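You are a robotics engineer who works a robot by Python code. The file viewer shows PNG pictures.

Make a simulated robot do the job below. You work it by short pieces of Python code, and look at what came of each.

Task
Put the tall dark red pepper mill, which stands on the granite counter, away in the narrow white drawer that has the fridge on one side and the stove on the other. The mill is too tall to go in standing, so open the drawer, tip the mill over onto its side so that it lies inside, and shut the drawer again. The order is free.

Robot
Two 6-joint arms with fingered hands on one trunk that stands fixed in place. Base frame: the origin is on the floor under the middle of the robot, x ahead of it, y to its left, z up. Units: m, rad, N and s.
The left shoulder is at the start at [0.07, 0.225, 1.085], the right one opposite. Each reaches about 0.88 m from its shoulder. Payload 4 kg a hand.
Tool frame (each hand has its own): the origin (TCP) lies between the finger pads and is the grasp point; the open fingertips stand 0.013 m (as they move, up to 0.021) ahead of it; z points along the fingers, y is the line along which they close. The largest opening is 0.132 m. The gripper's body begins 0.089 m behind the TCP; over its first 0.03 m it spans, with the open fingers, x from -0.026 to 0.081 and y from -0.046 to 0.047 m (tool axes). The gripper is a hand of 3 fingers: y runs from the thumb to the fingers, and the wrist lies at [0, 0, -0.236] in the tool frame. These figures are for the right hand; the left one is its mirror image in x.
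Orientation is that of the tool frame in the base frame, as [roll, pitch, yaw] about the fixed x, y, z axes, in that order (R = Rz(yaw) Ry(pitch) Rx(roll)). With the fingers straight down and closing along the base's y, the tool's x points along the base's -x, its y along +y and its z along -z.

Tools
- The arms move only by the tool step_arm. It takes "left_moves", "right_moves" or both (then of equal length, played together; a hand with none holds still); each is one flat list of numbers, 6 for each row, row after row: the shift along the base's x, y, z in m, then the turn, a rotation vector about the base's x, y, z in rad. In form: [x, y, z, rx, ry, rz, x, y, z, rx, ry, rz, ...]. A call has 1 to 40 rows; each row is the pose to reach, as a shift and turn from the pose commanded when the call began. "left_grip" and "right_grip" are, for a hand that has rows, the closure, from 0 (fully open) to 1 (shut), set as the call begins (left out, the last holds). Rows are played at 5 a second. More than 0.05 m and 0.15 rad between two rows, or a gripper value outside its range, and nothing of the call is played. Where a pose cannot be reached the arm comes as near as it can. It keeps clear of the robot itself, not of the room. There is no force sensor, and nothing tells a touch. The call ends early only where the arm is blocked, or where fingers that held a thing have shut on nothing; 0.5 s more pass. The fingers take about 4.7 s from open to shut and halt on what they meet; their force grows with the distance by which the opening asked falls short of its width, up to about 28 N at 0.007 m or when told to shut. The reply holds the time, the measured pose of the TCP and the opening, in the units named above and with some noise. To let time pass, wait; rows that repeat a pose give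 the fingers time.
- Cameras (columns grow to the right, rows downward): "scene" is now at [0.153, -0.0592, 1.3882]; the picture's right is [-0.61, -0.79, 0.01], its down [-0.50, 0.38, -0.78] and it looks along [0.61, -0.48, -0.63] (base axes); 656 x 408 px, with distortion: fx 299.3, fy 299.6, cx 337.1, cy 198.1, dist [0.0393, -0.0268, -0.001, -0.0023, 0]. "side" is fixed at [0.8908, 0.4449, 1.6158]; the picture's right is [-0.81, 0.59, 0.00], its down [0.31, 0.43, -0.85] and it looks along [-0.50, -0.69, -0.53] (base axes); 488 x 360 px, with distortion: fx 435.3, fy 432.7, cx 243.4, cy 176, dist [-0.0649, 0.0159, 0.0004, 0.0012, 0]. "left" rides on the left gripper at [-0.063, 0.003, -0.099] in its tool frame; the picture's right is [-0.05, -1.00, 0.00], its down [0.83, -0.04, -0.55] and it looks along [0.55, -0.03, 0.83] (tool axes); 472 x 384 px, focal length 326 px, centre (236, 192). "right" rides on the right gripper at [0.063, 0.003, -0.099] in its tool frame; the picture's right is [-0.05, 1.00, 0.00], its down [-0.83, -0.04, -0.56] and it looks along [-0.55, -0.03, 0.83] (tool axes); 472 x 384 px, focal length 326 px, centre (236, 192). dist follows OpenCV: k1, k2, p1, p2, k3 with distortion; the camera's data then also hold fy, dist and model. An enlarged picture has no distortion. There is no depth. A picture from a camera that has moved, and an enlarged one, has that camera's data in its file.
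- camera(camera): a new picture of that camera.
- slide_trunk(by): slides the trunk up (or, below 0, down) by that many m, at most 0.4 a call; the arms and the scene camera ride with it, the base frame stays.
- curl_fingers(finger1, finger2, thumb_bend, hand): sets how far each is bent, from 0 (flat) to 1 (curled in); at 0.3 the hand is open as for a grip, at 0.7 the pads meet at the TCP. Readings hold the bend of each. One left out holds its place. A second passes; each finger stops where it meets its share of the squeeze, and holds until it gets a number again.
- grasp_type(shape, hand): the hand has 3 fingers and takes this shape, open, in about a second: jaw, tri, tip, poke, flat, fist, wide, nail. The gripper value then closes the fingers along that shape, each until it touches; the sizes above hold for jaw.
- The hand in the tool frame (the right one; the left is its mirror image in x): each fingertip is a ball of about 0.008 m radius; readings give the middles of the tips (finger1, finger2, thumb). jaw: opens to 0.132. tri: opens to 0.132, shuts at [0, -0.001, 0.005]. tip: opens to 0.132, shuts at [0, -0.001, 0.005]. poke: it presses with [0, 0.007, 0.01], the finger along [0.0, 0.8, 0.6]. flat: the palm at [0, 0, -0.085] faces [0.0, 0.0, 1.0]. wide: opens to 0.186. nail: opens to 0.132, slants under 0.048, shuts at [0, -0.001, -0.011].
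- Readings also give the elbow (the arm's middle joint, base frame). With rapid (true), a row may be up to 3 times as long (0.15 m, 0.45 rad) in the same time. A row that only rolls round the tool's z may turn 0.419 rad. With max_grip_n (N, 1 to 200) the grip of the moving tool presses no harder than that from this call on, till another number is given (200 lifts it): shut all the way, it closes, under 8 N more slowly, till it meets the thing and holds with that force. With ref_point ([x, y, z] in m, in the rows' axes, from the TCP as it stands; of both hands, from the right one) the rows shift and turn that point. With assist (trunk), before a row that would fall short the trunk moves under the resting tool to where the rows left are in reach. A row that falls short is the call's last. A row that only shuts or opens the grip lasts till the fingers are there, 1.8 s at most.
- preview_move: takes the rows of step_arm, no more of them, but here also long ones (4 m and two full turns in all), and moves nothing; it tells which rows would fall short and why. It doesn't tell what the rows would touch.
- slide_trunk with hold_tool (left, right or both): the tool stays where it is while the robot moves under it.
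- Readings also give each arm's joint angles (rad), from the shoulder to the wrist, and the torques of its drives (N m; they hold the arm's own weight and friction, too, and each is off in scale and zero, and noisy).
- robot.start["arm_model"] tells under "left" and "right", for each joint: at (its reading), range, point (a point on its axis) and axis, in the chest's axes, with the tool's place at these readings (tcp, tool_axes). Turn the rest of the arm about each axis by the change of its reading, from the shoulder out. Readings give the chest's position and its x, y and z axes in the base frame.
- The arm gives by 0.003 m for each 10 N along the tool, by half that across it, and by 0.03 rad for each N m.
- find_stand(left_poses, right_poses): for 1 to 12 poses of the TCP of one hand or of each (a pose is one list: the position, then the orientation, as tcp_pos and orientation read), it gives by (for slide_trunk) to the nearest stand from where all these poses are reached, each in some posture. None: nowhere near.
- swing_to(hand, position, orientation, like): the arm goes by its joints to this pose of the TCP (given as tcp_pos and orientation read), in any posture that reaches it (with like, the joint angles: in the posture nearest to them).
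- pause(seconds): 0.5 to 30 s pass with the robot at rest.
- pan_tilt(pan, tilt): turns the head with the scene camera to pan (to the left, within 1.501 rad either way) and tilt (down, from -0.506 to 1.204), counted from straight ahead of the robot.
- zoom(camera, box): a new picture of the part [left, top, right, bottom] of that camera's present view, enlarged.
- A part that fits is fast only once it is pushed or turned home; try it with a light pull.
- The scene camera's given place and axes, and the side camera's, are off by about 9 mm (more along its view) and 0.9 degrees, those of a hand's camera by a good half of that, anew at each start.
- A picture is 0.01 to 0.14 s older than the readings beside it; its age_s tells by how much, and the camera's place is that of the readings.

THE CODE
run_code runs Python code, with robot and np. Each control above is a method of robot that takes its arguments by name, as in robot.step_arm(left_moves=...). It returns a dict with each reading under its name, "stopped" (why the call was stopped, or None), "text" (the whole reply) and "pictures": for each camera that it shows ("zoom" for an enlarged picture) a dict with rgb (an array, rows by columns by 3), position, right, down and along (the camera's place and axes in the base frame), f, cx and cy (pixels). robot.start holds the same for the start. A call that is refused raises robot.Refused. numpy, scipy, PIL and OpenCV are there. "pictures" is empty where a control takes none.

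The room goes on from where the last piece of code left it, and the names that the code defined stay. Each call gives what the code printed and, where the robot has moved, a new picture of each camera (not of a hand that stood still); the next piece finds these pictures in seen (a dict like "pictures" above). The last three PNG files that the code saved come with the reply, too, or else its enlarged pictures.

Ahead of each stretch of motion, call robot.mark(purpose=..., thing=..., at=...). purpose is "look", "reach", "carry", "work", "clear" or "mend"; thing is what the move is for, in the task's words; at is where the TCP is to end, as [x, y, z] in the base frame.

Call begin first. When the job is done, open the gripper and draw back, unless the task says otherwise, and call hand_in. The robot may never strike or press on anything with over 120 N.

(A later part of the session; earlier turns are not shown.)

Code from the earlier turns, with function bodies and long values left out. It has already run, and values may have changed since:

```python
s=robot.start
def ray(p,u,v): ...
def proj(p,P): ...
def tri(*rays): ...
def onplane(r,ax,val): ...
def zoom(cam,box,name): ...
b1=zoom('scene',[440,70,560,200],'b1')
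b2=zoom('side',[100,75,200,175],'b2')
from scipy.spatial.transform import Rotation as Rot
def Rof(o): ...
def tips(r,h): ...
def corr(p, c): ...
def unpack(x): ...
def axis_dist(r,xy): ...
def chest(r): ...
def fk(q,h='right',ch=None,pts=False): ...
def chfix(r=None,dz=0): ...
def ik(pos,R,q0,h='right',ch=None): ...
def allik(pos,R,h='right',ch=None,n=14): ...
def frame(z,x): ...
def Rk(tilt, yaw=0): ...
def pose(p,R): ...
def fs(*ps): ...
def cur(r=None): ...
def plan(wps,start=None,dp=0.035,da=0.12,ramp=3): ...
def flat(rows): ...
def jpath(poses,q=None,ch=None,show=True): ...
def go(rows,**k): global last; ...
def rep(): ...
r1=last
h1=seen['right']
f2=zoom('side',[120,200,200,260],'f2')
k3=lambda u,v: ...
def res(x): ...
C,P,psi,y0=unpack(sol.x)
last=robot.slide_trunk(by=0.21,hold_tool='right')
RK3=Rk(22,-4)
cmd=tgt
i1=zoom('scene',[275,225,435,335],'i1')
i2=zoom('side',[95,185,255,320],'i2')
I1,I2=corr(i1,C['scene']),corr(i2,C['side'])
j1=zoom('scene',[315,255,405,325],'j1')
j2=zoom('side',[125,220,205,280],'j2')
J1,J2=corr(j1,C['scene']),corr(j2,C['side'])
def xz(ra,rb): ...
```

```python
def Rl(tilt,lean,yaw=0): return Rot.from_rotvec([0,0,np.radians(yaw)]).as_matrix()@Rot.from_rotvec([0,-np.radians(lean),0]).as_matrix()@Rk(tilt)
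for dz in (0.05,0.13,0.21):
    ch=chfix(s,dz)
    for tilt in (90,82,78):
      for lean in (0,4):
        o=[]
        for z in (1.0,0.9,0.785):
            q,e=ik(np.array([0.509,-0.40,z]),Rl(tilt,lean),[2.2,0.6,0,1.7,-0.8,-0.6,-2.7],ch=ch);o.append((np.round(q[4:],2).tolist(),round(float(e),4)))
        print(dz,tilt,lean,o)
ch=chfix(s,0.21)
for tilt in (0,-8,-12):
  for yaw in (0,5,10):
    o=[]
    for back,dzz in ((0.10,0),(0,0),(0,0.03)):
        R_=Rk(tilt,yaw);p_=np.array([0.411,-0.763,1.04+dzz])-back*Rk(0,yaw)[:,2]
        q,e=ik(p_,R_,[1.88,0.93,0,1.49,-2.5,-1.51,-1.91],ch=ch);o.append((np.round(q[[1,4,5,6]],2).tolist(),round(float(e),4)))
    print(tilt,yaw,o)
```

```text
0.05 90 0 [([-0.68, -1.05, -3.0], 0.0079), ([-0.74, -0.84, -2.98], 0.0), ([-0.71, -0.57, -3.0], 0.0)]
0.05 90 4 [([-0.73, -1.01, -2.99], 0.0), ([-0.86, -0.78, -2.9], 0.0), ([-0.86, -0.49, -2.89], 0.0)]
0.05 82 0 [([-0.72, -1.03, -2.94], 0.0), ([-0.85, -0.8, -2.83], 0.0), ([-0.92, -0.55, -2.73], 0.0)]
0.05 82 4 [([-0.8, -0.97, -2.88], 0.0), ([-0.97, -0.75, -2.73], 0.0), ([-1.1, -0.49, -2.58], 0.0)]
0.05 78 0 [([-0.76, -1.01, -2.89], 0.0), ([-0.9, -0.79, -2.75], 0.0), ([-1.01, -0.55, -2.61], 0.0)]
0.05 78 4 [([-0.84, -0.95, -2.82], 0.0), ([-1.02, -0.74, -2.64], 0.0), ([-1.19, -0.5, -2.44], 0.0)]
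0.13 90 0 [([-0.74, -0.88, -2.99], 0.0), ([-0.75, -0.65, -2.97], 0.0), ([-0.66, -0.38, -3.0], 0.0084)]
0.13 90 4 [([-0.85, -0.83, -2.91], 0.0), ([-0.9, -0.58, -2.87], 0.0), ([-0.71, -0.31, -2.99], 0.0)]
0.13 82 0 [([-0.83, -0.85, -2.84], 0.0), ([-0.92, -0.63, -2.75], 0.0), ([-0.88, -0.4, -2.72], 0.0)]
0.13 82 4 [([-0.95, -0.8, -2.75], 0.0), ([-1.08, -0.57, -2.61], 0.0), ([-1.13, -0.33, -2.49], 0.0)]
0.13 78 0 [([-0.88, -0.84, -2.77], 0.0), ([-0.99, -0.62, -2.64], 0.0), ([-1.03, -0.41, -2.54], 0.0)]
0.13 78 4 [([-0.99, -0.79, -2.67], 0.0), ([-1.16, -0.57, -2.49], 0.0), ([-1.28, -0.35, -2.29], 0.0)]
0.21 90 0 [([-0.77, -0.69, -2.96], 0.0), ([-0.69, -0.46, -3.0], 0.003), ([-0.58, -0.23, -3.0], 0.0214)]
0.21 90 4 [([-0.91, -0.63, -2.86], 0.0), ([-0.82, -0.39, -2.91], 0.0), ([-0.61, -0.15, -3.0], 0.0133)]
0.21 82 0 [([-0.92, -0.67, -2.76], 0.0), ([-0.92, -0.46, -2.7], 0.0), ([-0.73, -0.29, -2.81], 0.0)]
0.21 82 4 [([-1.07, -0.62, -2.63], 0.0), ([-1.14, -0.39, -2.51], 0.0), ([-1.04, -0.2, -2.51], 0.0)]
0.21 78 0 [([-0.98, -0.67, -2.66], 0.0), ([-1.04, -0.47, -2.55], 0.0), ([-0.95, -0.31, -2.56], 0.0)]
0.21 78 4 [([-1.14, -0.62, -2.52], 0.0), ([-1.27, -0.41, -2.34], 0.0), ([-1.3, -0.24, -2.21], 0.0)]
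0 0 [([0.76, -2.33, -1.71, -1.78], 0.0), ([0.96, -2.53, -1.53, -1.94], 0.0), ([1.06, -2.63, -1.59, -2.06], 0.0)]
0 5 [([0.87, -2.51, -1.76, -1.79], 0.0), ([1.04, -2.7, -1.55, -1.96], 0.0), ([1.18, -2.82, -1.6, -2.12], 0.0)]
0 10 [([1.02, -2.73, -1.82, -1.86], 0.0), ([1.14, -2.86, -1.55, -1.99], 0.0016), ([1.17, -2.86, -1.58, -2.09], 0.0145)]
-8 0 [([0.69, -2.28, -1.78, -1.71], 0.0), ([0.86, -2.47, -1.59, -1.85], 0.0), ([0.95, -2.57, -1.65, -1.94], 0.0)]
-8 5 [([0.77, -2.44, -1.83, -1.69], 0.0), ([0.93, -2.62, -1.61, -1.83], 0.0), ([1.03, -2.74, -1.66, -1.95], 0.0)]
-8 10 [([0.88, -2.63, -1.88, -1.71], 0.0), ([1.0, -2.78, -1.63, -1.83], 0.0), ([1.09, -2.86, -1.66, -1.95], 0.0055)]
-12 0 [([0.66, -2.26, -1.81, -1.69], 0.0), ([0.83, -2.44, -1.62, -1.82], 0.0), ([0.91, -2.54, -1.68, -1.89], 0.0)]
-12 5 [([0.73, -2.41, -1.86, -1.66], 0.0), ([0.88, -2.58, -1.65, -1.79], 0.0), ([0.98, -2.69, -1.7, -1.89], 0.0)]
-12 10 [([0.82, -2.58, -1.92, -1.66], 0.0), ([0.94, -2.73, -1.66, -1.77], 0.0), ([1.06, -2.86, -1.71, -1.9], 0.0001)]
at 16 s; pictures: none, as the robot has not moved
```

```python
def pv(wps,start):
    rows=[np.r_[np.array(p_)-start[0],Rot.from_matrix(R_@start[1].T).as_rotvec()] for p_,R_ in wps]
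    return robot.preview_move(right_moves=flat(rows))['text'].split('\n')[0]
for z in (0.8115,0.85,0.91):
    for tilt,yaw in ((22,-4),(25,-4),(28,-4),(26,-8),(35,-8),(35,-15),(45,-8),(45,-15),(55,-8)):
        ym=None
        for y in (-0.24,-0.23,-0.22,-0.21,-0.2,-0.19):
            t=pv([((0.507,y,z),Rk(tilt,yaw))],(cmd,RK3))
            if t.startswith('every'): ym=y
            else: break
        print(z,tilt,yaw,ym,t[35:90])
```

```text
0.8115 22 -4 -0.22 (row 1: the arm would meet the robot's body; short by 0
0.8115 25 -4 -0.22 (row 1: the arm would meet the robot's body; short by 0
0.8115 28 -4 -0.21 (row 1: the arm would meet the robot's body; short by 0
0.8115 26 -8 -0.21 (row 1: the arm would meet the robot's body; short by 0
0.8115 35 -8 -0.19 
0.8115 35 -15 -0.19 
0.8115 45 -8 -0.19 
0.8115 45 -15 -0.19 
0.8115 55 -8 -0.19 
0.85 22 -4 -0.22 (row 1: joint 2 at its end (1 is at the shoulder); shor
0.85 25 -4 -0.22 (row 1: joint 2 at its end (1 is at the shoulder); shor
0.85 28 -4 -0.22 (row 1: joint 2 at its end (1 is at the shoulder); shor
0.85 26 -8 -0.2 (row 1: joint 2 at its end (1 is at the shoulder); shor
0.85 35 -8 -0.21 (row 1: joint 2 at its end (1 is at the shoulder); shor
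0.85 35 -15 -0.19 
0.85 45 -8 -0.2 (row 1: joint 2 at its end (1 is at the shoulder); shor
0.85 45 -15 -0.19 
0.85 55 -8 -0.2 (row 1: the arm would meet the robot's body; short by 0
0.91 22 -4 None (row 1: joint 2 at its end (1 is at the shoulder); shor
0.91 25 -4 None (row 1: joint 2 at its end (1 is at the shoulder); shor
0.91 28 -4 None (row 1: joint 2 at its end (1 is at the shoulder); shor
0.91 26 -8 -0.24 (row 1: joint 2 at its end (1 is at the shoulder); shor
0.91 35 -8 None (row 1: the arm would meet the robot's body; short by 0
0.91 35 -15 -0.21 (row 1: joint 2 at its end (1 is at the shoulder); shor
0.91 45 -8 None (row 1: the arm would meet the robot's body; short by 0
0.91 45 -15 -0.23 (row 1: the arm would meet the robot's body; short by 0
0.91 55 -8 -0.24 (row 1: the arm would meet the robot's body; short by 0
at 16 s; pictures: scene, side
```

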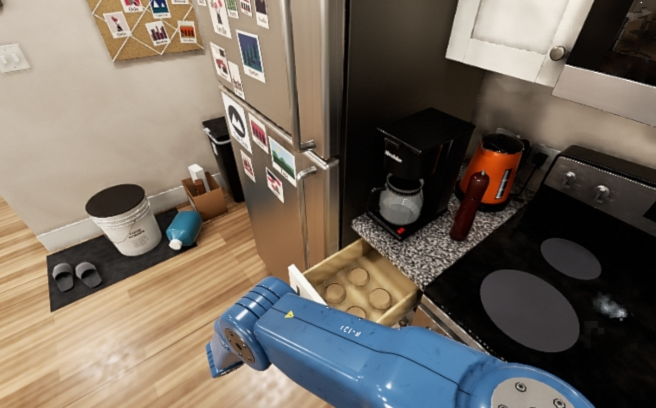

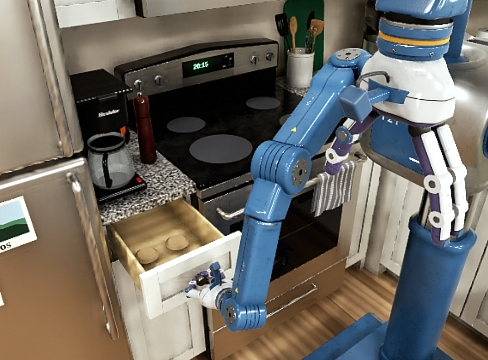

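```python
RK4=Rk(24,-4)
tgt=np.array([0.5075,-0.2275,0.8115])
rows,ps=plan([(tgt,RK4)],start=(cmd,RK3),dp=0.012,ramp=3)
print(len(rows))
go(rows);cmd=tgt
print(cmd,tips(last,'right'))
l1=zoom('side',[95,190,275,340],'l1')
```

```text
7
stopped None t 17.6
  right_tcp_pos [0.5086, -0.2306, 0.8108]
  right_orientation [-3.138, -1.164, -1.644]
  right_width 0.0175
  right_bend [0.71, 0.68, 0.64]
  right_fingertips [[0.0121, 0.01, -0.0001], [-0.0124, 0.0112, 0.0057], [0.0001, -0.0153, 0.0029]]
  right_joint angles [1.265, -0.382, 0.0, 0.78, -1.075, -1.494, -1.963]
  right_joint torques [13.39, -4.68, 0.11, -5.34, 0.44, -1.71, 0.21]
  chest position [0.025, 0.0006, 1.2953]
  chest axes [[0.9998, -0.0001, -0.0199], [0.0001, 1.0, 0.0005], [0.0199, -0.0005, 0.9998]]
[ 0.5075 -0.2275  0.8115] [[ 0.4983 -0.2346  0.8219]
 [ 0.4974 -0.2301  0.7971]
 [ 0.5237 -0.2344  0.8098]]
at 18 s; pictures: scene, right, side, l1.png
```

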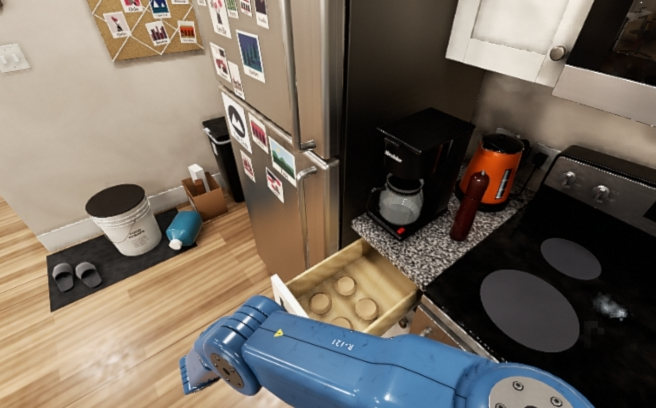

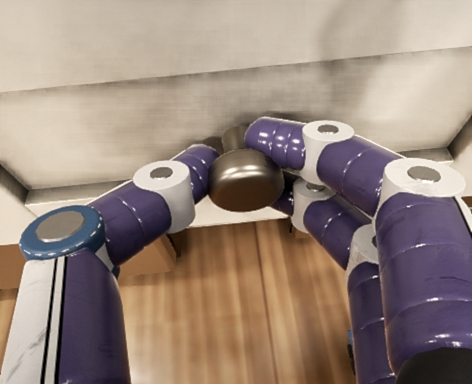

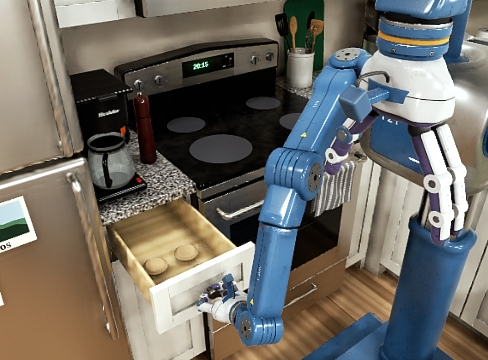

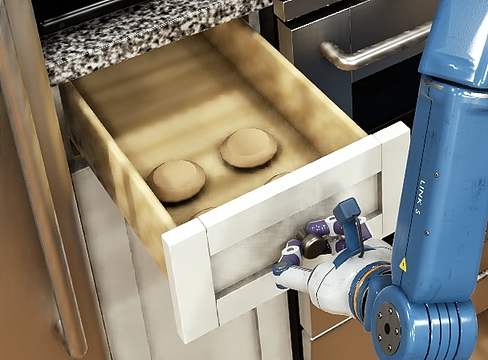

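```python
robot.mark(purpose='clear',thing='knob of the narrow white drawer',at=[0.5075,-0.2195,0.8115])
go([[0,d,0,0,0,0] for d in (0,0.001,0.003,0.0055,0.008)],right_grip=0.58)
cmd=cmd+[0,0.008,0]
H1=corr(h1,C['right']);F2=corr(f2,C['side'])
p1,R1=cur(r1)
for n,a,b in (('blue',(22,722),(168,226)),('white',(296,527),(175,210))):
    X,e=tri(ray(H1,*k3(*a)),ray(F2,*b));print(n,R1.T@(X-p1),e)
    o,d=ray(H1,*k3(*a));print(onplane((R1.T@(o-p1),R1.T@d),0,0.0115))
p0,R0=cur(s);SR=corr(s['pictures']['right'],C['right'])
for uv in ((10,240),(27,180)):
    o,d=ray(SR,*uv);print('open',onplane((R0.T@(o-p0),R0.T@d),0,0.0115))
m1=zoom('scene',[360,100,520,260],'m1')
m2=zoom('scene',[430,160,510,250],'m2')
```

```text
stopped None t 19.9
  right_tcp_pos [0.5058, -0.2191, 0.8119]
  right_orientation [3.141, -1.162, -1.646]
  right_width 0.055
  right_bend [0.53, 0.53, 0.53]
  right_fingertips [[0.0116, 0.0349, 0.0054], [-0.0125, 0.0352, 0.005], [0.0, -0.0371, 0.0042]]
  right_joint angles [1.251, -0.394, 0.0, 0.745, -1.058, -1.515, -1.976]
  right_joint torques [12.91, -3.1, 0.05, -5.28, -0.28, -0.88, 0.3]
  chest position [0.0241, 0.0011, 1.2953]
  chest axes [[0.9998, 0.0, -0.0192], [0.0001, 1.0, 0.0], [0.0192, 0.0, 0.9998]]
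blue [ 0.0089 -0.0588 -0.0446] [0.0005228761285808287, 0.0005228761285808759]
[ 0.0115 -0.0552 -0.0483]
white [ 0.0076 -0.0466 -0.0126] [8.841379073186561e-05, 8.841379073173495e-05]
[ 0.0115 -0.043  -0.0195]
open [ 0.0115 -0.0574 -0.0482]
open [ 0.0115 -0.0683 -0.02  ]
at 20 s; pictures: scene, right, side, m1.png, m2.png
```

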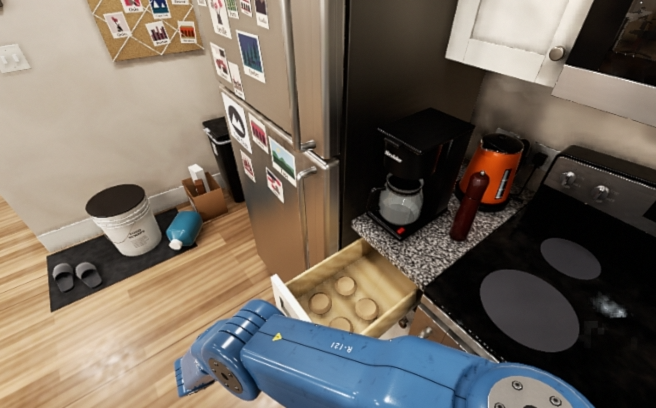

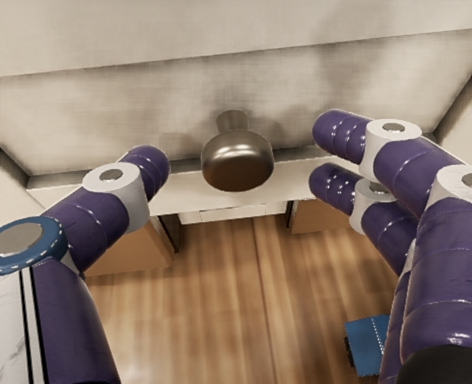

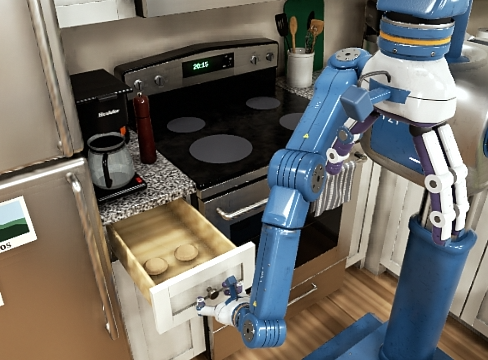

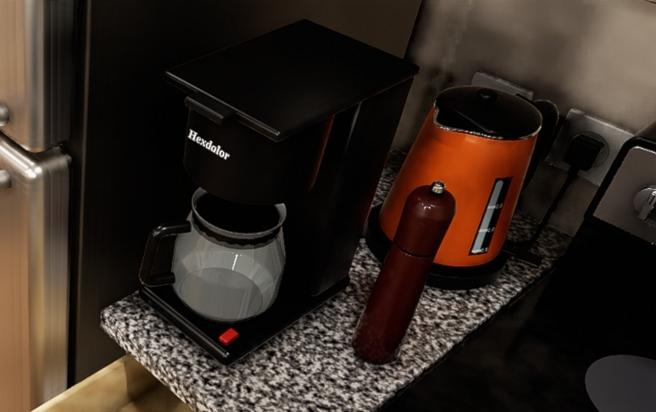

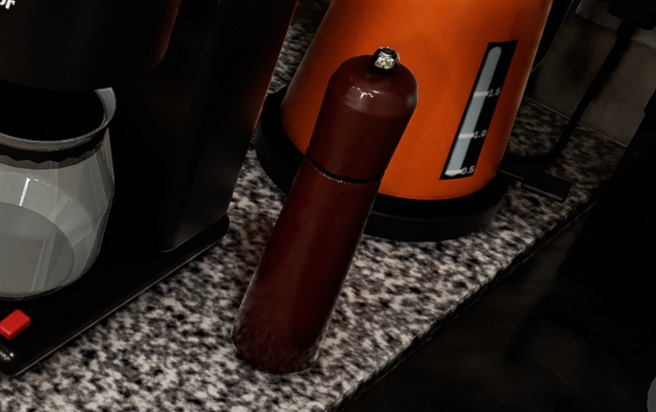

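```python
M1,M2=corr(m1,C['scene']),corr(m2,C['scene'])
B1,B2=corr(b1,C['scene']),corr(b2,C['side'])
print('nut',tri(ray(M2,386,58),ray(B1,371,63),ray(B2,209,68)))
print('coffee top corners',onplane(ray(M1,279,133),2,1.24),onplane(ray(M1,418,66),2,1.24),'base',onplane(ray(M1,226,368),2,0.92),onplane(ray(M1,349,285),2,0.92))
MX=np.array([0.411,-0.763]);RM=Rk(-10,5)
premill=np.r_[MX,1.04]-0.095*Rk(0,5)[:,2]
wps=[((0.512,-0.212,0.85),Rk(28,-10)),((0.52,-0.215,0.90),Rk(33,-16)),((0.518,-0.245,0.94),Rk(33,-16)),((0.46,-0.42,1.01),Rk(17,-6)),((0.405,-0.57,1.037),Rk(-2,2)),(premill,RM)]
rows,ps=plan(wps,start=(cmd,RK4),dp=0.035,da=0.1)
jpath(ps);print(len(rows))
tp=np.array([[0.012,0.05,0.005],[-0.012,0.05,0.005],[0,-0.051,0.004]])
for p_,R_ in ps[:9]: print(np.round(p_+tp@R_.T,3).tolist())
print(robot.preview_move(right_moves=flat(rows))['text'])
```

```text
nut (array([ 0.411 , -0.7632,  1.1572]), [0.00086211212234438, 0.0010693566247485648, 0.0007238848984095053])
coffee top corners [ 0.493 -0.593  1.24 ] [ 0.4937 -0.8137  1.24  ] base [ 0.4967 -0.6005  0.92  ] [ 0.4972 -0.8372  0.92  ]
[ 0.508 -0.217  0.821] [ 1.3  -0.4   0.    0.78 -1.01 -1.49 -1.98] 0.0 wrist [ 0.53 -0.    0.92] elbow [ 0.37 -0.1   1.18]
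[ 0.511 -0.213  0.841] [ 1.38 -0.4   0.    0.83 -0.93 -1.48 -1.99] 0.0029 wrist [ 0.54 -0.    0.95] elbow [ 0.38 -0.1   1.2 ]
[ 0.516 -0.213  0.87 ] [ 1.51 -0.4   0.    0.94 -0.8  -1.43 -2.  ] 0.0025 wrist [ 0.56 -0.01  0.99] elbow [ 0.39 -0.1   1.24]
[ 0.52  -0.215  0.902] [ 1.65 -0.4   0.    1.05 -0.71 -1.39 -2.03] 0.0019 wrist [ 0.57 -0.03  1.03] elbow [ 0.39 -0.1   1.28]
[ 0.519 -0.234  0.93 ] [ 1.76 -0.4   0.    1.19 -0.69 -1.33 -2.04] 0.0 wrist [ 0.57 -0.04  1.06] elbow [ 0.39 -0.1   1.32]
[ 0.516 -0.261  0.951] [ 1.84 -0.37  0.    1.31 -0.72 -1.28 -2.04] 0.0 wrist [ 0.57 -0.07  1.08] elbow [ 0.39 -0.11  1.34]
[ 0.508 -0.29   0.967] [ 1.9  -0.33  0.    1.42 -0.78 -1.24 -2.03] 0.0 wrist [ 0.56 -0.09  1.09] elbow [ 0.39 -0.12  1.36]
[ 0.498 -0.319  0.98 ] [ 1.94 -0.3   0.    1.52 -0.88 -1.22 -1.98] 0.0 wrist [ 0.54 -0.12  1.09] elbow [ 0.39 -0.13  1.37]
[ 0.487 -0.35   0.99 ] [ 1.96 -0.26  0.    1.61 -0.99 -1.21 -1.92] 0.0 wrist [ 0.53 -0.14  1.09] elbow [ 0.4  -0.14  1.38]
[ 0.475 -0.38   1.   ] [ 1.98 -0.2   0.    1.7  -1.13 -1.22 -1.85] 0.0 wrist [ 0.51 -0.16  1.09] elbow [ 0.4  -0.16  1.39]
[ 0.463 -0.411  1.008] [ 1.98 -0.13  0.    1.78 -1.27 -1.26 -1.77] 0.0 wrist [ 0.49 -0.19  1.08] elbow [ 0.4  -0.18  1.39]
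[ 0.451 -0.442  1.015] [ 1.97 -0.04  0.    1.84 -1.42 -1.32 -1.69] 0.0 wrist [ 0.47 -0.21  1.07] elbow [ 0.4  -0.21  1.39]
[ 0.437 -0.472  1.022] [ 1.96  0.06  0.    1.89 -1.57 -1.41 -1.61] 0.0 wrist [ 0.45 -0.24  1.07] elbow [ 0.41 -0.24  1.38]
[ 0.423 -0.502  1.029] [ 1.93  0.18  0.    1.93 -1.72 -1.52 -1.55] 0.0 wrist [ 0.43 -0.27  1.05] elbow [ 0.4  -0.28  1.37]
[ 0.412 -0.533  1.034] [ 1.9   0.32  0.    1.94 -1.88 -1.65 -1.53] 0.0 wrist [ 0.41 -0.3   1.04] elbow [ 0.39 -0.32  1.36]
[ 0.405 -0.567  1.037] [ 1.87  0.45  0.    1.92 -2.03 -1.75 -1.54] 0.0 wrist [ 0.4  -0.33  1.03] elbow [ 0.38 -0.37  1.35]
[ 0.404 -0.6    1.038] [ 1.85  0.58  0.    1.87 -2.18 -1.81 -1.59] 0.0 wrist [ 0.39 -0.37  1.02] elbow [ 0.36 -0.4   1.33]
[ 0.403 -0.634  1.04 ] [ 1.82  0.68  0.    1.8  -2.32 -1.84 -1.64] 0.0 wrist [ 0.39 -0.4   1.01] elbow [ 0.34 -0.43  1.32]
[ 0.403 -0.657  1.04 ] [ 1.81  0.74  0.    1.74 -2.4  -1.84 -1.67] 0.0 wrist [ 0.38 -0.42  1.  ] elbow [ 0.33 -0.44  1.32]
[ 0.403 -0.668  1.04 ] [ 1.8   0.76  0.    1.71 -2.44 -1.83 -1.69] 0.0 wrist [ 0.38 -0.44  1.  ] elbow [ 0.33 -0.45  1.31]
20
[[0.458, -0.221, 0.829], [0.459, -0.211, 0.808], [0.559, -0.225, 0.819]]
[[0.46, -0.215, 0.849], [0.461, -0.204, 0.828], [0.561, -0.224, 0.839]]
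[[0.465, -0.211, 0.878], [0.467, -0.2, 0.857], [0.565, -0.227, 0.868]]
[[0.469, -0.212, 0.91], [0.473, -0.199, 0.89], [0.568, -0.233, 0.9]]
[[0.468, -0.23, 0.938], [0.471, -0.218, 0.918], [0.567, -0.251, 0.928]]
[[0.465, -0.257, 0.958], [0.468, -0.245, 0.938], [0.564, -0.278, 0.949]]
[[0.457, -0.287, 0.975], [0.46, -0.275, 0.954], [0.557, -0.306, 0.965]]
[[0.447, -0.318, 0.988], [0.45, -0.307, 0.967], [0.547, -0.334, 0.978]]
[[0.436, -0.35, 0.999], [0.438, -0.34, 0.977], [0.536, -0.363, 0.989]]
every row is in reach
right fingertips at the last pose, as now bent (base frame): [[0.367, -0.674, 1.053], [0.367, -0.679, 1.03], [0.439, -0.669, 1.042]]
at 20 s; pictures: scene, side
```

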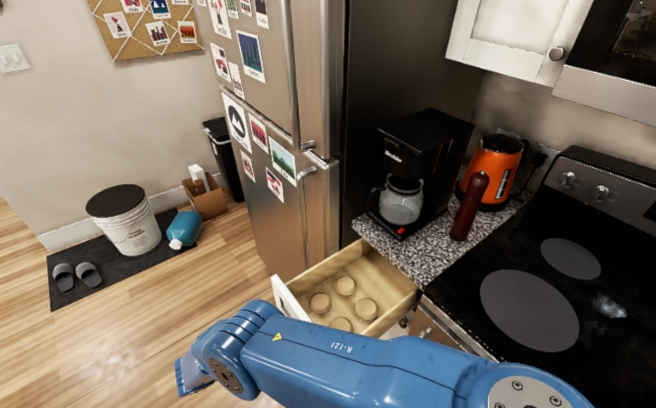

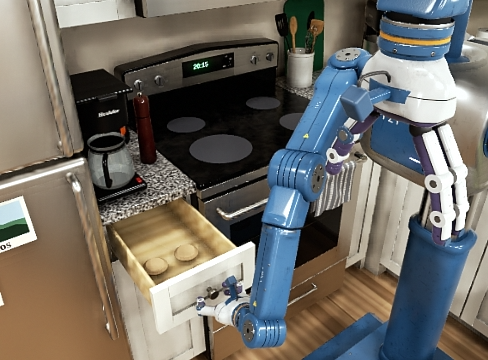

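```python
wps=[((0.518,-0.214,0.85),Rk(30,-11)),((0.53,-0.217,0.90),Rk(35,-16)),((0.526,-0.247,0.94),Rk(34,-16)),((0.46,-0.42,1.01),Rk(17,-6)),((0.405,-0.57,1.037),Rk(-2,2)),(premill,RM)]
rows,ps=plan(wps,start=(cmd,RK4),dp=0.035,da=0.1)
o=jpath(ps,show=False);print([(round(q[1],3),round(e,4)) for q,e in o[:7]])
t=robot.preview_move(right_moves=flat(rows))['text'];print(t)
if t.startswith('every') and max(e for q,e in o)<0.002:
    robot.mark(purpose='reach',thing='dark red pepper mill',at=[0.411,-0.763,1.04])
    go(rows,right_grip=0.36);cmd=premill.copy();print(cmd)
```

```text
[(np.float64(-0.394), np.float64(0.0)), (np.float64(-0.396), np.float64(0.0)), (np.float64(-0.394), np.float64(0.0)), (np.float64(-0.387), np.float64(0.0)), (np.float64(-0.385), np.float64(0.0)), (np.float64(-0.358), np.float64(0.0)), (np.float64(-0.329), np.float64(0.0))]
every row is in reach
right fingertips at the last pose, as now bent (base frame): [[0.367, -0.674, 1.053], [0.367, -0.679, 1.03], [0.439, -0.669, 1.042]]
stopped None t 24.3
  right_tcp_pos [0.4017, -0.6673, 1.0425]
  right_orientation [-0.01, -1.392, 1.673]
  right_width 0.0841
  right_bend [0.44, 0.44, 0.45]
  right_fingertips [[0.0114, 0.051, 0.0053], [-0.0123, 0.0501, 0.0049], [0.0, -0.0524, 0.0043]]
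  right_joint angles [1.81, 0.775, 0.0, 1.733, -2.452, -1.852, -1.686]
  right_joint torques [9.71, -3.06, 0.6, -2.48, -0.17, -0.95, 0.14]
  chest position [0.024, 0.0009, 1.2953]
  chest axes [[0.9998, 0.0, -0.0191], [0.0, 1.0, 0.0002], [0.0191, -0.0002, 0.9998]]
[ 0.4027 -0.6684  1.04  ]
at 24 s; pictures: scene, right, side
```

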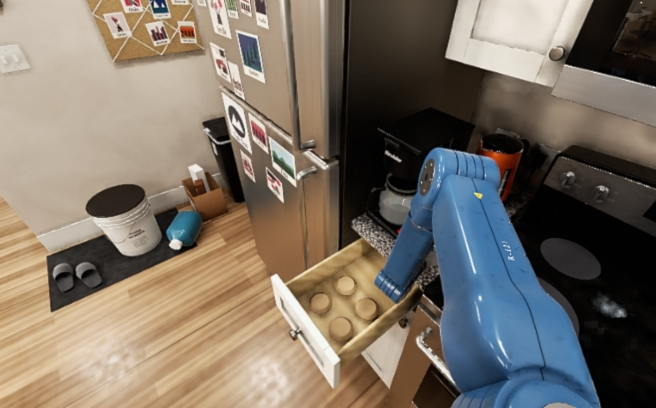

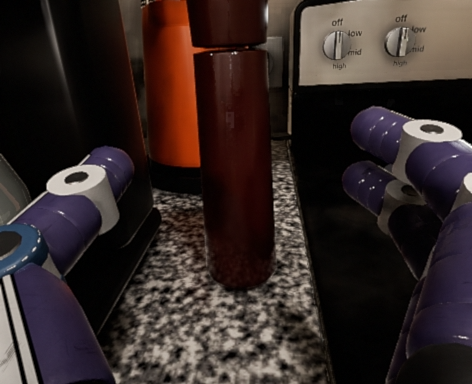

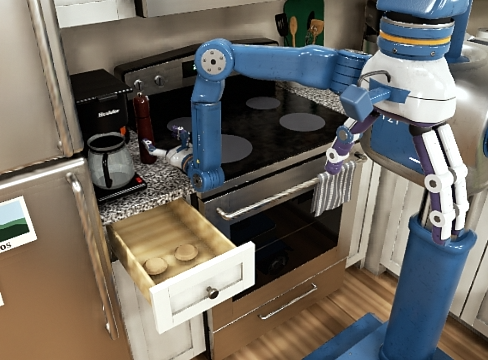

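```python
r3=last;h3=seen['right'];H3=corr(h3,C['right'])
for uv in [(194,55),(268,52),(201,160),(272,160),(207,265),(275,262),(187,5),(268,5)]:
    print(uv,axis_dist(ray(H3,*uv),MX))
print('base front',onplane(ray(H3,241,291),2,0.92),'coffee base',onplane(ray(H3,160,225),2,0.92),onplane(ray(H3,100,335),2,0.92))
n1=zoom('scene',[255,230,440,395],'n1')
n2=zoom('side',[95,180,275,340],'n2')
n3=zoom('right',[160,200,320,320],'n3')
```

```text
(194, 55) (-0.0234, 1.0819)
(268, 52) (0.0209, 1.0812)
(201, 160) (-0.0255, 1.0166)
(272, 160) (0.0227, 1.0137)
(207, 265) (-0.0291, 0.9313)
(275, 262) (0.0244, 0.9301)
(187, 5) (-0.0246, 1.1079)
(268, 5) (0.0212, 1.1056)
base front [ 0.4119 -0.7405  0.92  ] coffee base [ 0.5045 -0.8376  0.92  ] [ 0.4996 -0.6959  0.92  ]
at 24 s; pictures: n1.png, n2.png, n3.png
```

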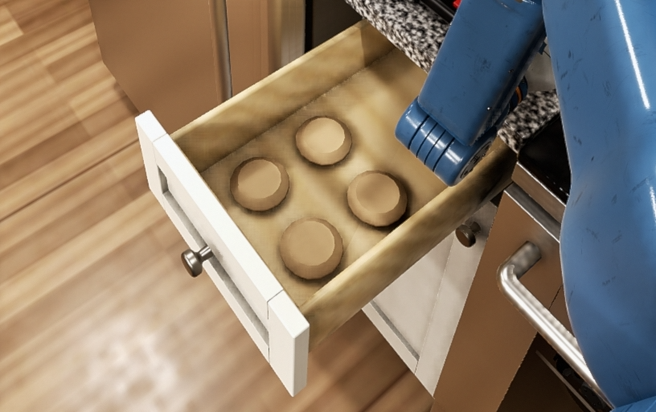

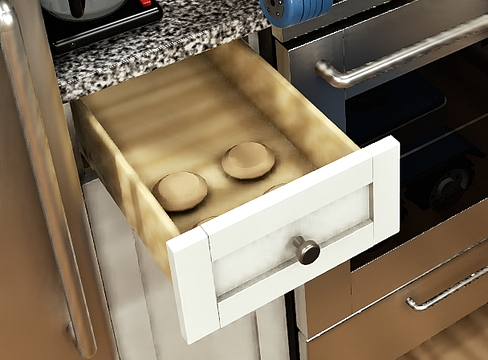

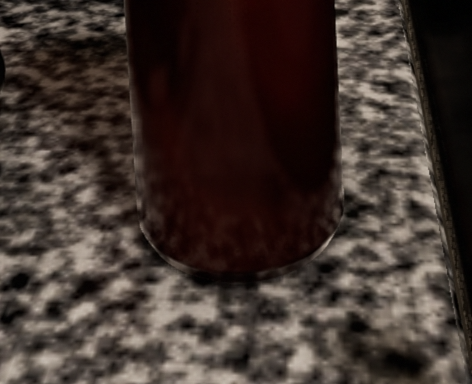

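```python
N1,N2=corr(n1,C['scene']),corr(n2,C['side'])
for n,a,b in (('knob',(189,264),(311,254)),('front outer fridge',(135,118),(174,253)),('front inner fridge',(150,110),(167,242)),('front outer stove',(296,338),(400,142)),('front inner stove',(309,325),(392,136)),('A',(323,141),(180,191)),('B',(376,198),(248,160))):
    print(n,tri(ray(N1,*a),ray(N2,*b)))
print('C',onplane(ray(N1,260,184),2,0.763),'D',onplane(ray(N1,310,248),2,0.763))
MX=np.array([0.412,-0.764])
tgt=np.r_[MX,1.038]+0.002*Rk(0,5)[:,2]+[0.0005,-0.001,0]
rows,ps=plan([(tgt,RM)],start=(cmd,RM),dp=0.022,ramp=3)
o=jpath(ps,show=False);print(o[-1])
go(rows);cmd=tgt;print(cmd)
```

```text
knob (array([ 0.5055, -0.2208,  0.8124]), [3.3390442447372296e-05, 3.339044244745939e-05])
front outer fridge (array([ 0.6513, -0.2472,  0.8821]), [0.0005187390400303336, 0.0005187390400304421])
front inner fridge (array([ 0.6505, -0.2657,  0.8821]), [0.0004154366196908082, 0.00041543661969074494])
front outer stove (array([ 0.3596, -0.2475,  0.8831]), [0.0008475067750875234, 0.0008475067750876199])
front inner stove (array([ 0.3606, -0.2629,  0.8829]), [0.00013536779085217493, 0.00013536779085226427])
A (array([ 0.5597, -0.45  ,  0.7639]), [0.0017628399197715692, 0.00176283991977109])
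B (array([ 0.46  , -0.4498,  0.7647]), [0.0016610038348127787, 0.001661003834812734])
C [ 0.559  -0.3499  0.763 ] D [ 0.46  -0.348  0.763]
(array([ 1.7452,  0.8951,  0.    ,  1.4256, -2.5872, -1.6066, -1.8048]), np.float64(7.021314983787639e-13))
stopped None t 26.1
  right_tcp_pos [0.4124, -0.7673, 1.0379]
  right_orientation [-0.013, -1.392, 1.675]
  right_width 0.0841
  right_bend [0.44, 0.44, 0.45]
  right_fingertips [[0.0114, 0.051, 0.0053], [-0.0123, 0.0501, 0.0049], [0.0, -0.0524, 0.0043]]
  right_joint angles [1.752, 0.902, 0.0, 1.435, -2.601, -1.614, -1.803]
  right_joint torques [8.57, -3.96, 1.43, -3.18, -0.24, -0.83, 0.26]
  chest position [0.0244, -0.0007, 1.2945]
  chest axes [[0.9998, 0.0, -0.019], [0.0, 1.0, 0.0], [0.019, 0.0, 0.9998]]
[ 0.4127 -0.767   1.038 ]
at 26 s; pictures: scene, right, side
```

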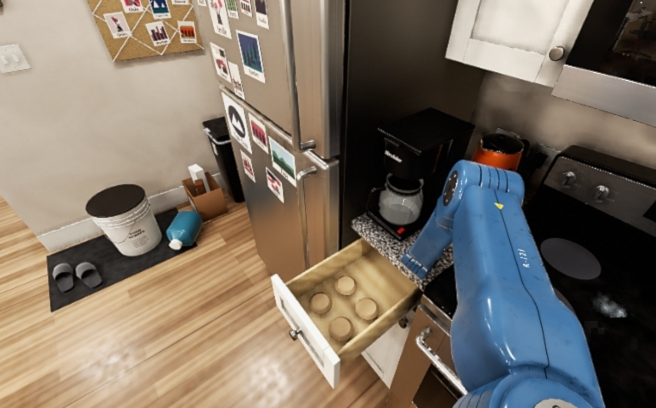

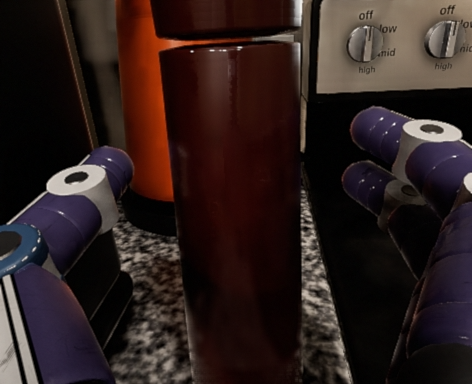

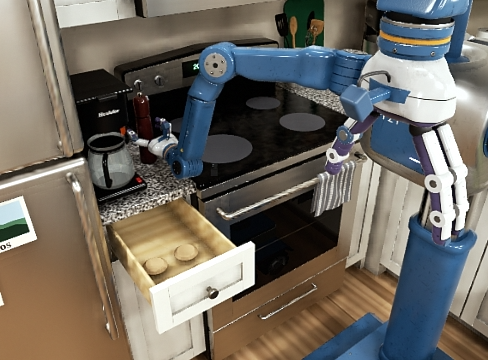

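```python
r4=last;h4=seen['right'];H4=corr(h4,C['right'])
v=[axis_dist(ray(H4,*uv),MX) for uv in [(160,58),(298,50),(173,190),(301,190),(190,360),(303,360)]];print(v)
w=v[1][0]-v[0][0];print('neck width',w)
if abs(w-0.0445)<0.002 and abs(v[2][0]+v[3][0])<0.006:
    go([np.zeros(6)],right_grip=1.0)
```

```text
[(-0.0232, 1.0802), (0.0206, 1.0802), (-0.0249, 1.0359), (0.0228, 1.0328), (-0.0283, 0.9501), (0.0262, 0.9455)]
neck width 0.0438
stopped None t 29.0
  right_tcp_pos [0.4122, -0.7677, 1.038]
  right_orientation [-0.022, -1.392, 1.682]
  right_width 0.0382
  right_bend [0.64, 0.64, 0.53]
  right_fingertips [[0.0119, 0.0187, 0.0038], [-0.012, 0.0198, 0.0049], [0.0002, -0.0358, 0.003]]
  right_joint angles [1.752, 0.904, 0.0, 1.435, -2.601, -1.614, -1.801]
  right_joint torques [9.97, -4.07, 1.19, -3.74, -0.08, -0.65, 0.34]
  chest position [0.0245, -0.0007, 1.2945]
  chest axes [[0.9998, 0.0, -0.019], [0.0, 1.0, 0.0], [0.019, 0.0, 0.9998]]
at 29 s; pictures: scene, right, side
```

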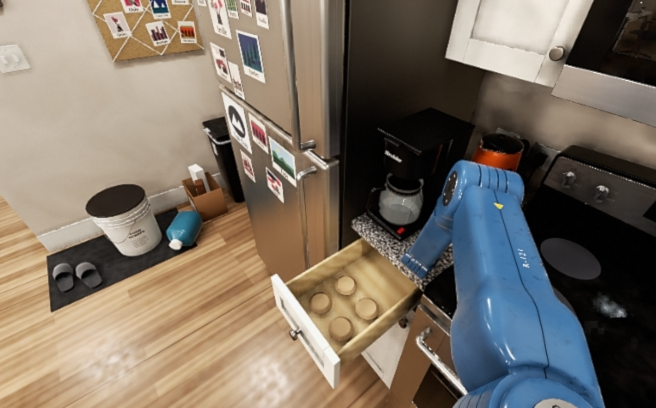

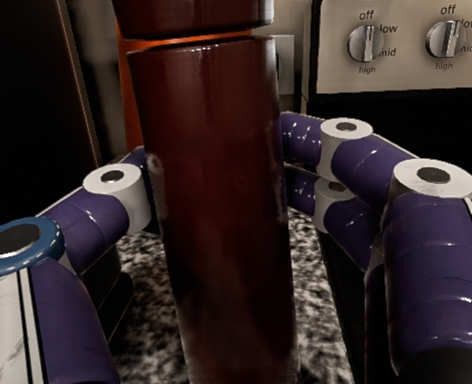

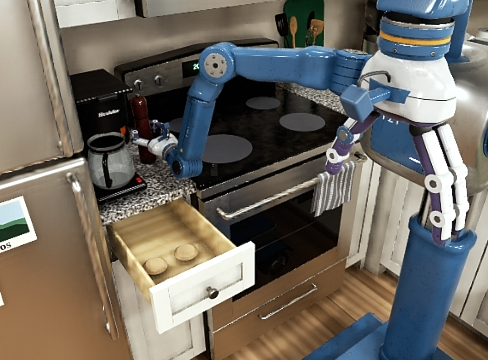

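```python
RH=Rl(80,0,-3);hover=np.array([0.503,-0.40,0.97])
wps=[((0.411,-0.76,1.06),Rk(-10,4)),((0.402,-0.66,1.07),Rk(-2,1)),((0.418,-0.53,1.068),Rk(25,-1)),((0.47,-0.44,1.035),Rk(57,-3)),(hover,RH)]
rows,ps=plan(wps,start=(cmd,RM),dp=0.03,da=0.1,ramp=4)
jpath(ps);print(len(rows))
head=RM.T@np.array([0.013,0.006,0.125]);base=RM.T@np.array([0,0.003,-0.118])
for p_,R_ in ps: print('head',np.round(p_+R_@head,3),'base',np.round(p_+R_@base,3),'thumbknuckle',np.round(p_+R_@[0,-0.07,-0.046],3))
print(robot.preview_move(right_moves=flat(rows))['text'])
```

```text
[ 0.412 -0.766  1.045] [ 1.79  0.92  0.    1.46 -2.61 -1.63 -1.83] 0.0 wrist [ 0.39 -0.53  1.  ] elbow [ 0.29 -0.48  1.3 ]
[ 0.411 -0.761  1.059] [ 1.86  0.95  0.    1.51 -2.64 -1.67 -1.87] 0.0 wrist [ 0.39 -0.53  1.02] elbow [ 0.28 -0.49  1.31]
[ 0.408 -0.74   1.065] [ 1.91  0.95  0.    1.59 -2.62 -1.72 -1.89] 0.0 wrist [ 0.4  -0.51  1.03] elbow [ 0.28 -0.49  1.32]
[ 0.405 -0.711  1.068] [ 1.98  0.94  0.    1.7  -2.58 -1.78 -1.89] 0.0 wrist [ 0.4  -0.48  1.04] elbow [ 0.28 -0.49  1.34]
[ 0.403 -0.681  1.07 ] [ 2.02  0.9   0.    1.8  -2.51 -1.81 -1.87] 0.0 wrist [ 0.4  -0.45  1.05] elbow [ 0.29 -0.48  1.35]
[ 0.402 -0.652  1.07 ] [ 2.06  0.85  0.    1.89 -2.41 -1.82 -1.84] 0.0 wrist [ 0.4  -0.42  1.07] elbow [ 0.3  -0.47  1.36]
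[ 0.404 -0.622  1.07 ] [ 2.11  0.78  0.    1.97 -2.3  -1.78 -1.8 ] 0.0 wrist [ 0.4  -0.39  1.09] elbow [ 0.31 -0.45  1.38]
[ 0.407 -0.594  1.07 ] [ 2.17  0.7   0.    2.03 -2.18 -1.71 -1.78] 0.0 wrist [ 0.41 -0.36  1.11] elbow [ 0.32 -0.43  1.4 ]
[ 0.41  -0.569  1.069] [ 2.23  0.63  0.    2.08 -2.08 -1.61 -1.78] 0.0 wrist [ 0.41 -0.34  1.13] elbow [ 0.32 -0.42  1.43]
[ 0.414 -0.546  1.069] [ 2.29  0.57  0.    2.12 -1.98 -1.51 -1.79] 0.0 wrist [ 0.42 -0.33  1.15] elbow [ 0.32 -0.4   1.45]
[ 0.419 -0.525  1.068] [ 2.35  0.51  0.    2.14 -1.89 -1.4  -1.82] 0.0 wrist [ 0.42 -0.31  1.17] elbow [ 0.32 -0.38  1.47]
[ 0.426 -0.506  1.065] [ 2.39  0.46  0.    2.14 -1.79 -1.28 -1.86] 0.0 wrist [ 0.43 -0.31  1.19] elbow [ 0.32 -0.37  1.48]
[ 0.435 -0.489  1.061] [ 2.43  0.43  0.    2.12 -1.7  -1.18 -1.91] 0.0 wrist [ 0.44 -0.3   1.2 ] elbow [ 0.31 -0.36  1.49]
[ 0.445 -0.473  1.055] [ 2.45  0.4   0.    2.09 -1.6  -1.08 -1.98] 0.0 wrist [ 0.45 -0.3   1.22] elbow [ 0.31 -0.35  1.5 ]
[ 0.456 -0.459  1.047] [ 2.46  0.39  0.    2.05 -1.51 -0.99 -2.06] 0.0 wrist [ 0.46 -0.3   1.22] elbow [ 0.31 -0.35  1.5 ]
[ 0.466 -0.445  1.039] [ 2.46  0.4   0.    2.02 -1.42 -0.91 -2.14] 0.0 wrist [ 0.47 -0.31  1.23] elbow [ 0.31 -0.35  1.5 ]
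[ 0.475 -0.433  1.029] [ 2.46  0.41  0.    1.98 -1.34 -0.84 -2.23] 0.0 wrist [ 0.48 -0.32  1.23] elbow [ 0.31 -0.36  1.5 ]
[ 0.483 -0.422  1.016] [ 2.44  0.44  0.    1.94 -1.25 -0.78 -2.32] 0.0 wrist [ 0.49 -0.33  1.23] elbow [ 0.31 -0.36  1.49]
[ 0.491 -0.412  0.999] [ 2.41  0.46  0.    1.9  -1.16 -0.71 -2.42] 0.0 wrist [ 0.5  -0.34  1.22] elbow [ 0.31 -0.37  1.48]
[ 0.497 -0.406  0.985] [ 2.37  0.48  0.    1.86 -1.08 -0.66 -2.51] 0.0 wrist [ 0.5  -0.35  1.21] elbow [ 0.32 -0.38  1.47]
[ 0.501 -0.402  0.975] [ 2.35  0.5   0.    1.83 -1.02 -0.63 -2.57] 0.0 wrist [ 0.5  -0.36  1.21] elbow [ 0.32 -0.38  1.47]
[ 0.503 -0.4    0.97 ] [ 2.34  0.5   0.    1.82 -0.98 -0.61 -2.61] 0.0 wrist [ 0.51 -0.36  1.2 ] elbow [ 0.32 -0.38  1.46]
22
head [ 0.425 -0.76   1.17 ] base [ 0.412 -0.763  0.927] thumbknuckle [ 0.478 -0.715  1.037]
head [ 0.424 -0.755  1.184] base [ 0.411 -0.758  0.941] thumbknuckle [ 0.478 -0.711  1.051]
head [ 0.421 -0.736  1.19 ] base [ 0.408 -0.735  0.947] thumbknuckle [ 0.476 -0.691  1.058]
head [ 0.418 -0.712  1.193] base [ 0.405 -0.701  0.951] thumbknuckle [ 0.473 -0.662  1.063]
head [ 0.416 -0.689  1.195] base [ 0.403 -0.666  0.953] thumbknuckle [ 0.472 -0.634  1.066]
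head [ 0.416 -0.666  1.194] base [ 0.402 -0.63   0.954] thumbknuckle [ 0.471 -0.604  1.069]
head [ 0.417 -0.647  1.192] base [ 0.404 -0.591  0.956] thumbknuckle [ 0.473 -0.576  1.073]
head [ 0.42  -0.63   1.189] base [ 0.407 -0.552  0.959] thumbknuckle [ 0.477 -0.548  1.077]
head [ 0.424 -0.617  1.184] base [ 0.411 -0.516  0.963] thumbknuckle [ 0.481 -0.525  1.081]
head [ 0.427 -0.606  1.179] base [ 0.415 -0.484  0.969] thumbknuckle [ 0.485 -0.504  1.085]
head [ 0.431 -0.596  1.171] base [ 0.421 -0.453  0.974] thumbknuckle [ 0.49  -0.486  1.088]
head [ 0.437 -0.587  1.162] base [ 0.429 -0.425  0.979] thumbknuckle [ 0.497 -0.469  1.09 ]
head [ 0.446 -0.578  1.149] base [ 0.439 -0.4    0.983] thumbknuckle [ 0.506 -0.455  1.089]
head [ 0.455 -0.571  1.133] base [ 0.45  -0.377  0.986] thumbknuckle [ 0.517 -0.442  1.086]
head [ 0.465 -0.564  1.116] base [ 0.461 -0.356  0.989] thumbknuckle [ 0.527 -0.432  1.082]
head [ 0.474 -0.557  1.097] base [ 0.472 -0.338  0.991] thumbknuckle [ 0.537 -0.422  1.076]
head [ 0.482 -0.55   1.076] base [ 0.481 -0.322  0.992] thumbknuckle [ 0.546 -0.414  1.069]
head [ 0.49  -0.543  1.051] base [ 0.49  -0.307  0.99 ] thumbknuckle [ 0.554 -0.407  1.058]
head [ 0.498 -0.536  1.022] base [ 0.498 -0.296  0.985] thumbknuckle [ 0.562 -0.402  1.043]
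head [ 0.504 -0.531  0.999] base [ 0.504 -0.288  0.979] thumbknuckle [ 0.568 -0.398  1.029]
head [ 0.508 -0.527  0.983] base [ 0.508 -0.284  0.975] thumbknuckle [ 0.571 -0.396  1.02 ]
head [ 0.51  -0.526  0.975] base [ 0.509 -0.282  0.973] thumbknuckle [ 0.573 -0.396  1.015]
every row is in reach
right fingertips at the last pose, as now bent (base frame): [[0.484, -0.412, 0.969], [0.484, -0.388, 0.964], [0.538, -0.402, 0.968]]
at 29 s; pictures: scene, side
```

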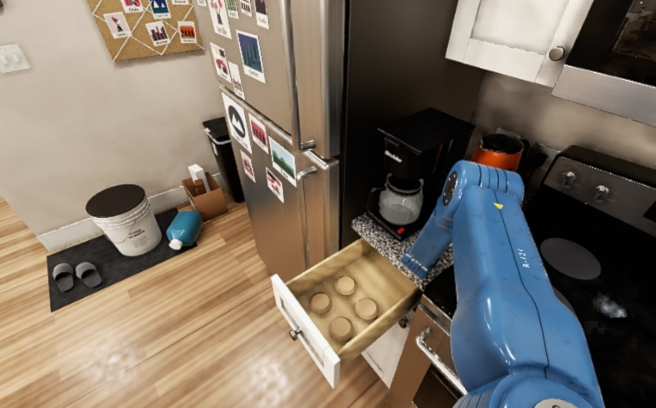

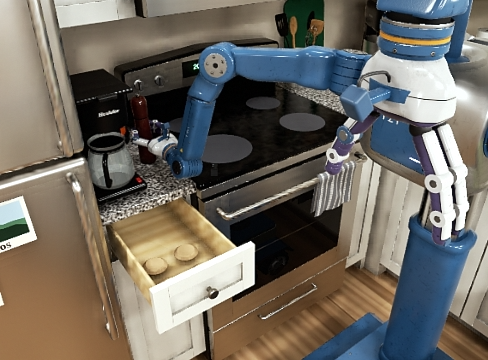

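```python
robot.mark(purpose='carry',thing='dark red pepper mill (onto its side, into the drawer)',at=[0.503,-0.40,0.785])
go(rows);cmd=hover.copy();print(cmd)
r5=last;h5=seen['right']
o1=zoom('scene',[255,180,440,340],'o1')
o2=zoom('side',[95,130,275,300],'o2')
```

```text
stopped None t 34.0
  right_tcp_pos [0.5023, -0.4, 0.9719]
  right_orientation [3.137, -0.179, -1.622]
  right_width 0.0387
  right_bend [0.65, 0.64, 0.53]
  right_fingertips [[0.0119, 0.0187, 0.0038], [-0.0123, 0.0185, 0.0054], [0.0009, -0.0362, 0.0037]]
  right_joint angles [2.342, 0.51, 0.0, 1.817, -0.99, -0.625, -2.613]
  right_joint torques [13.02, -7.14, 0.39, -4.31, -0.27, 0.17, 0.23]
  chest position [0.0249, -0.0009, 1.2945]
  chest axes [[0.9998, 0.0001, -0.0194], [-0.0001, 1.0, 0.0002], [0.0194, -0.0002, 0.9998]]
[ 0.503 -0.4    0.97 ]
at 34 s; pictures: scene, right, side, o1.png, o2.png
```

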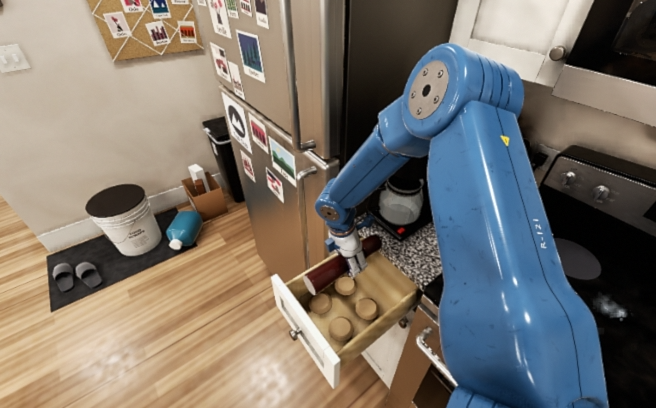

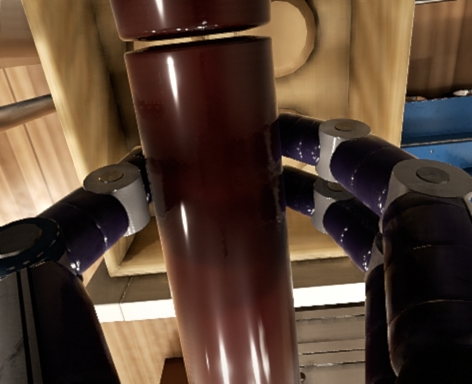

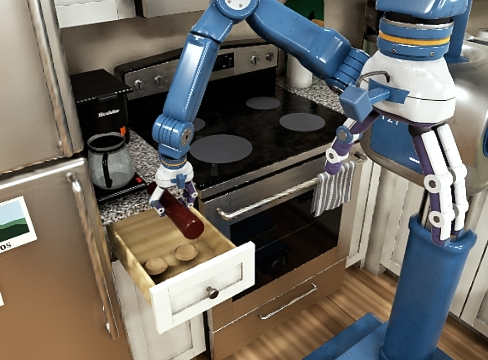

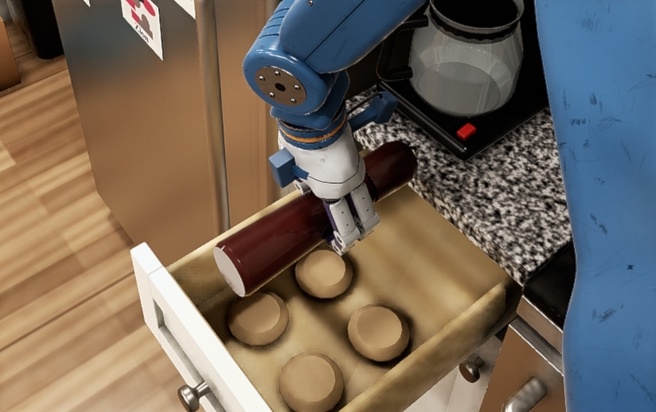

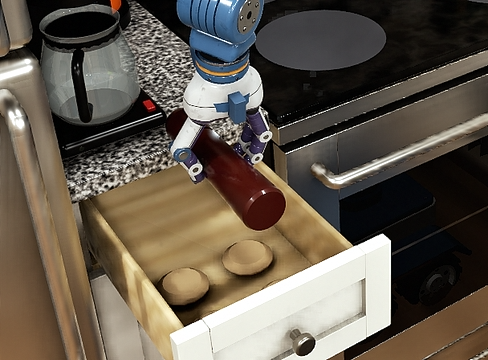

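```python
q1=zoom('scene',[295,222,395,305],'q1')
q2=zoom('side',[135,168,220,248],'q2')
q3=zoom('right',[70,200,200,335],'q3')
```

```text
at 34 s; pictures: q1.png, q2.png, q3.png
```

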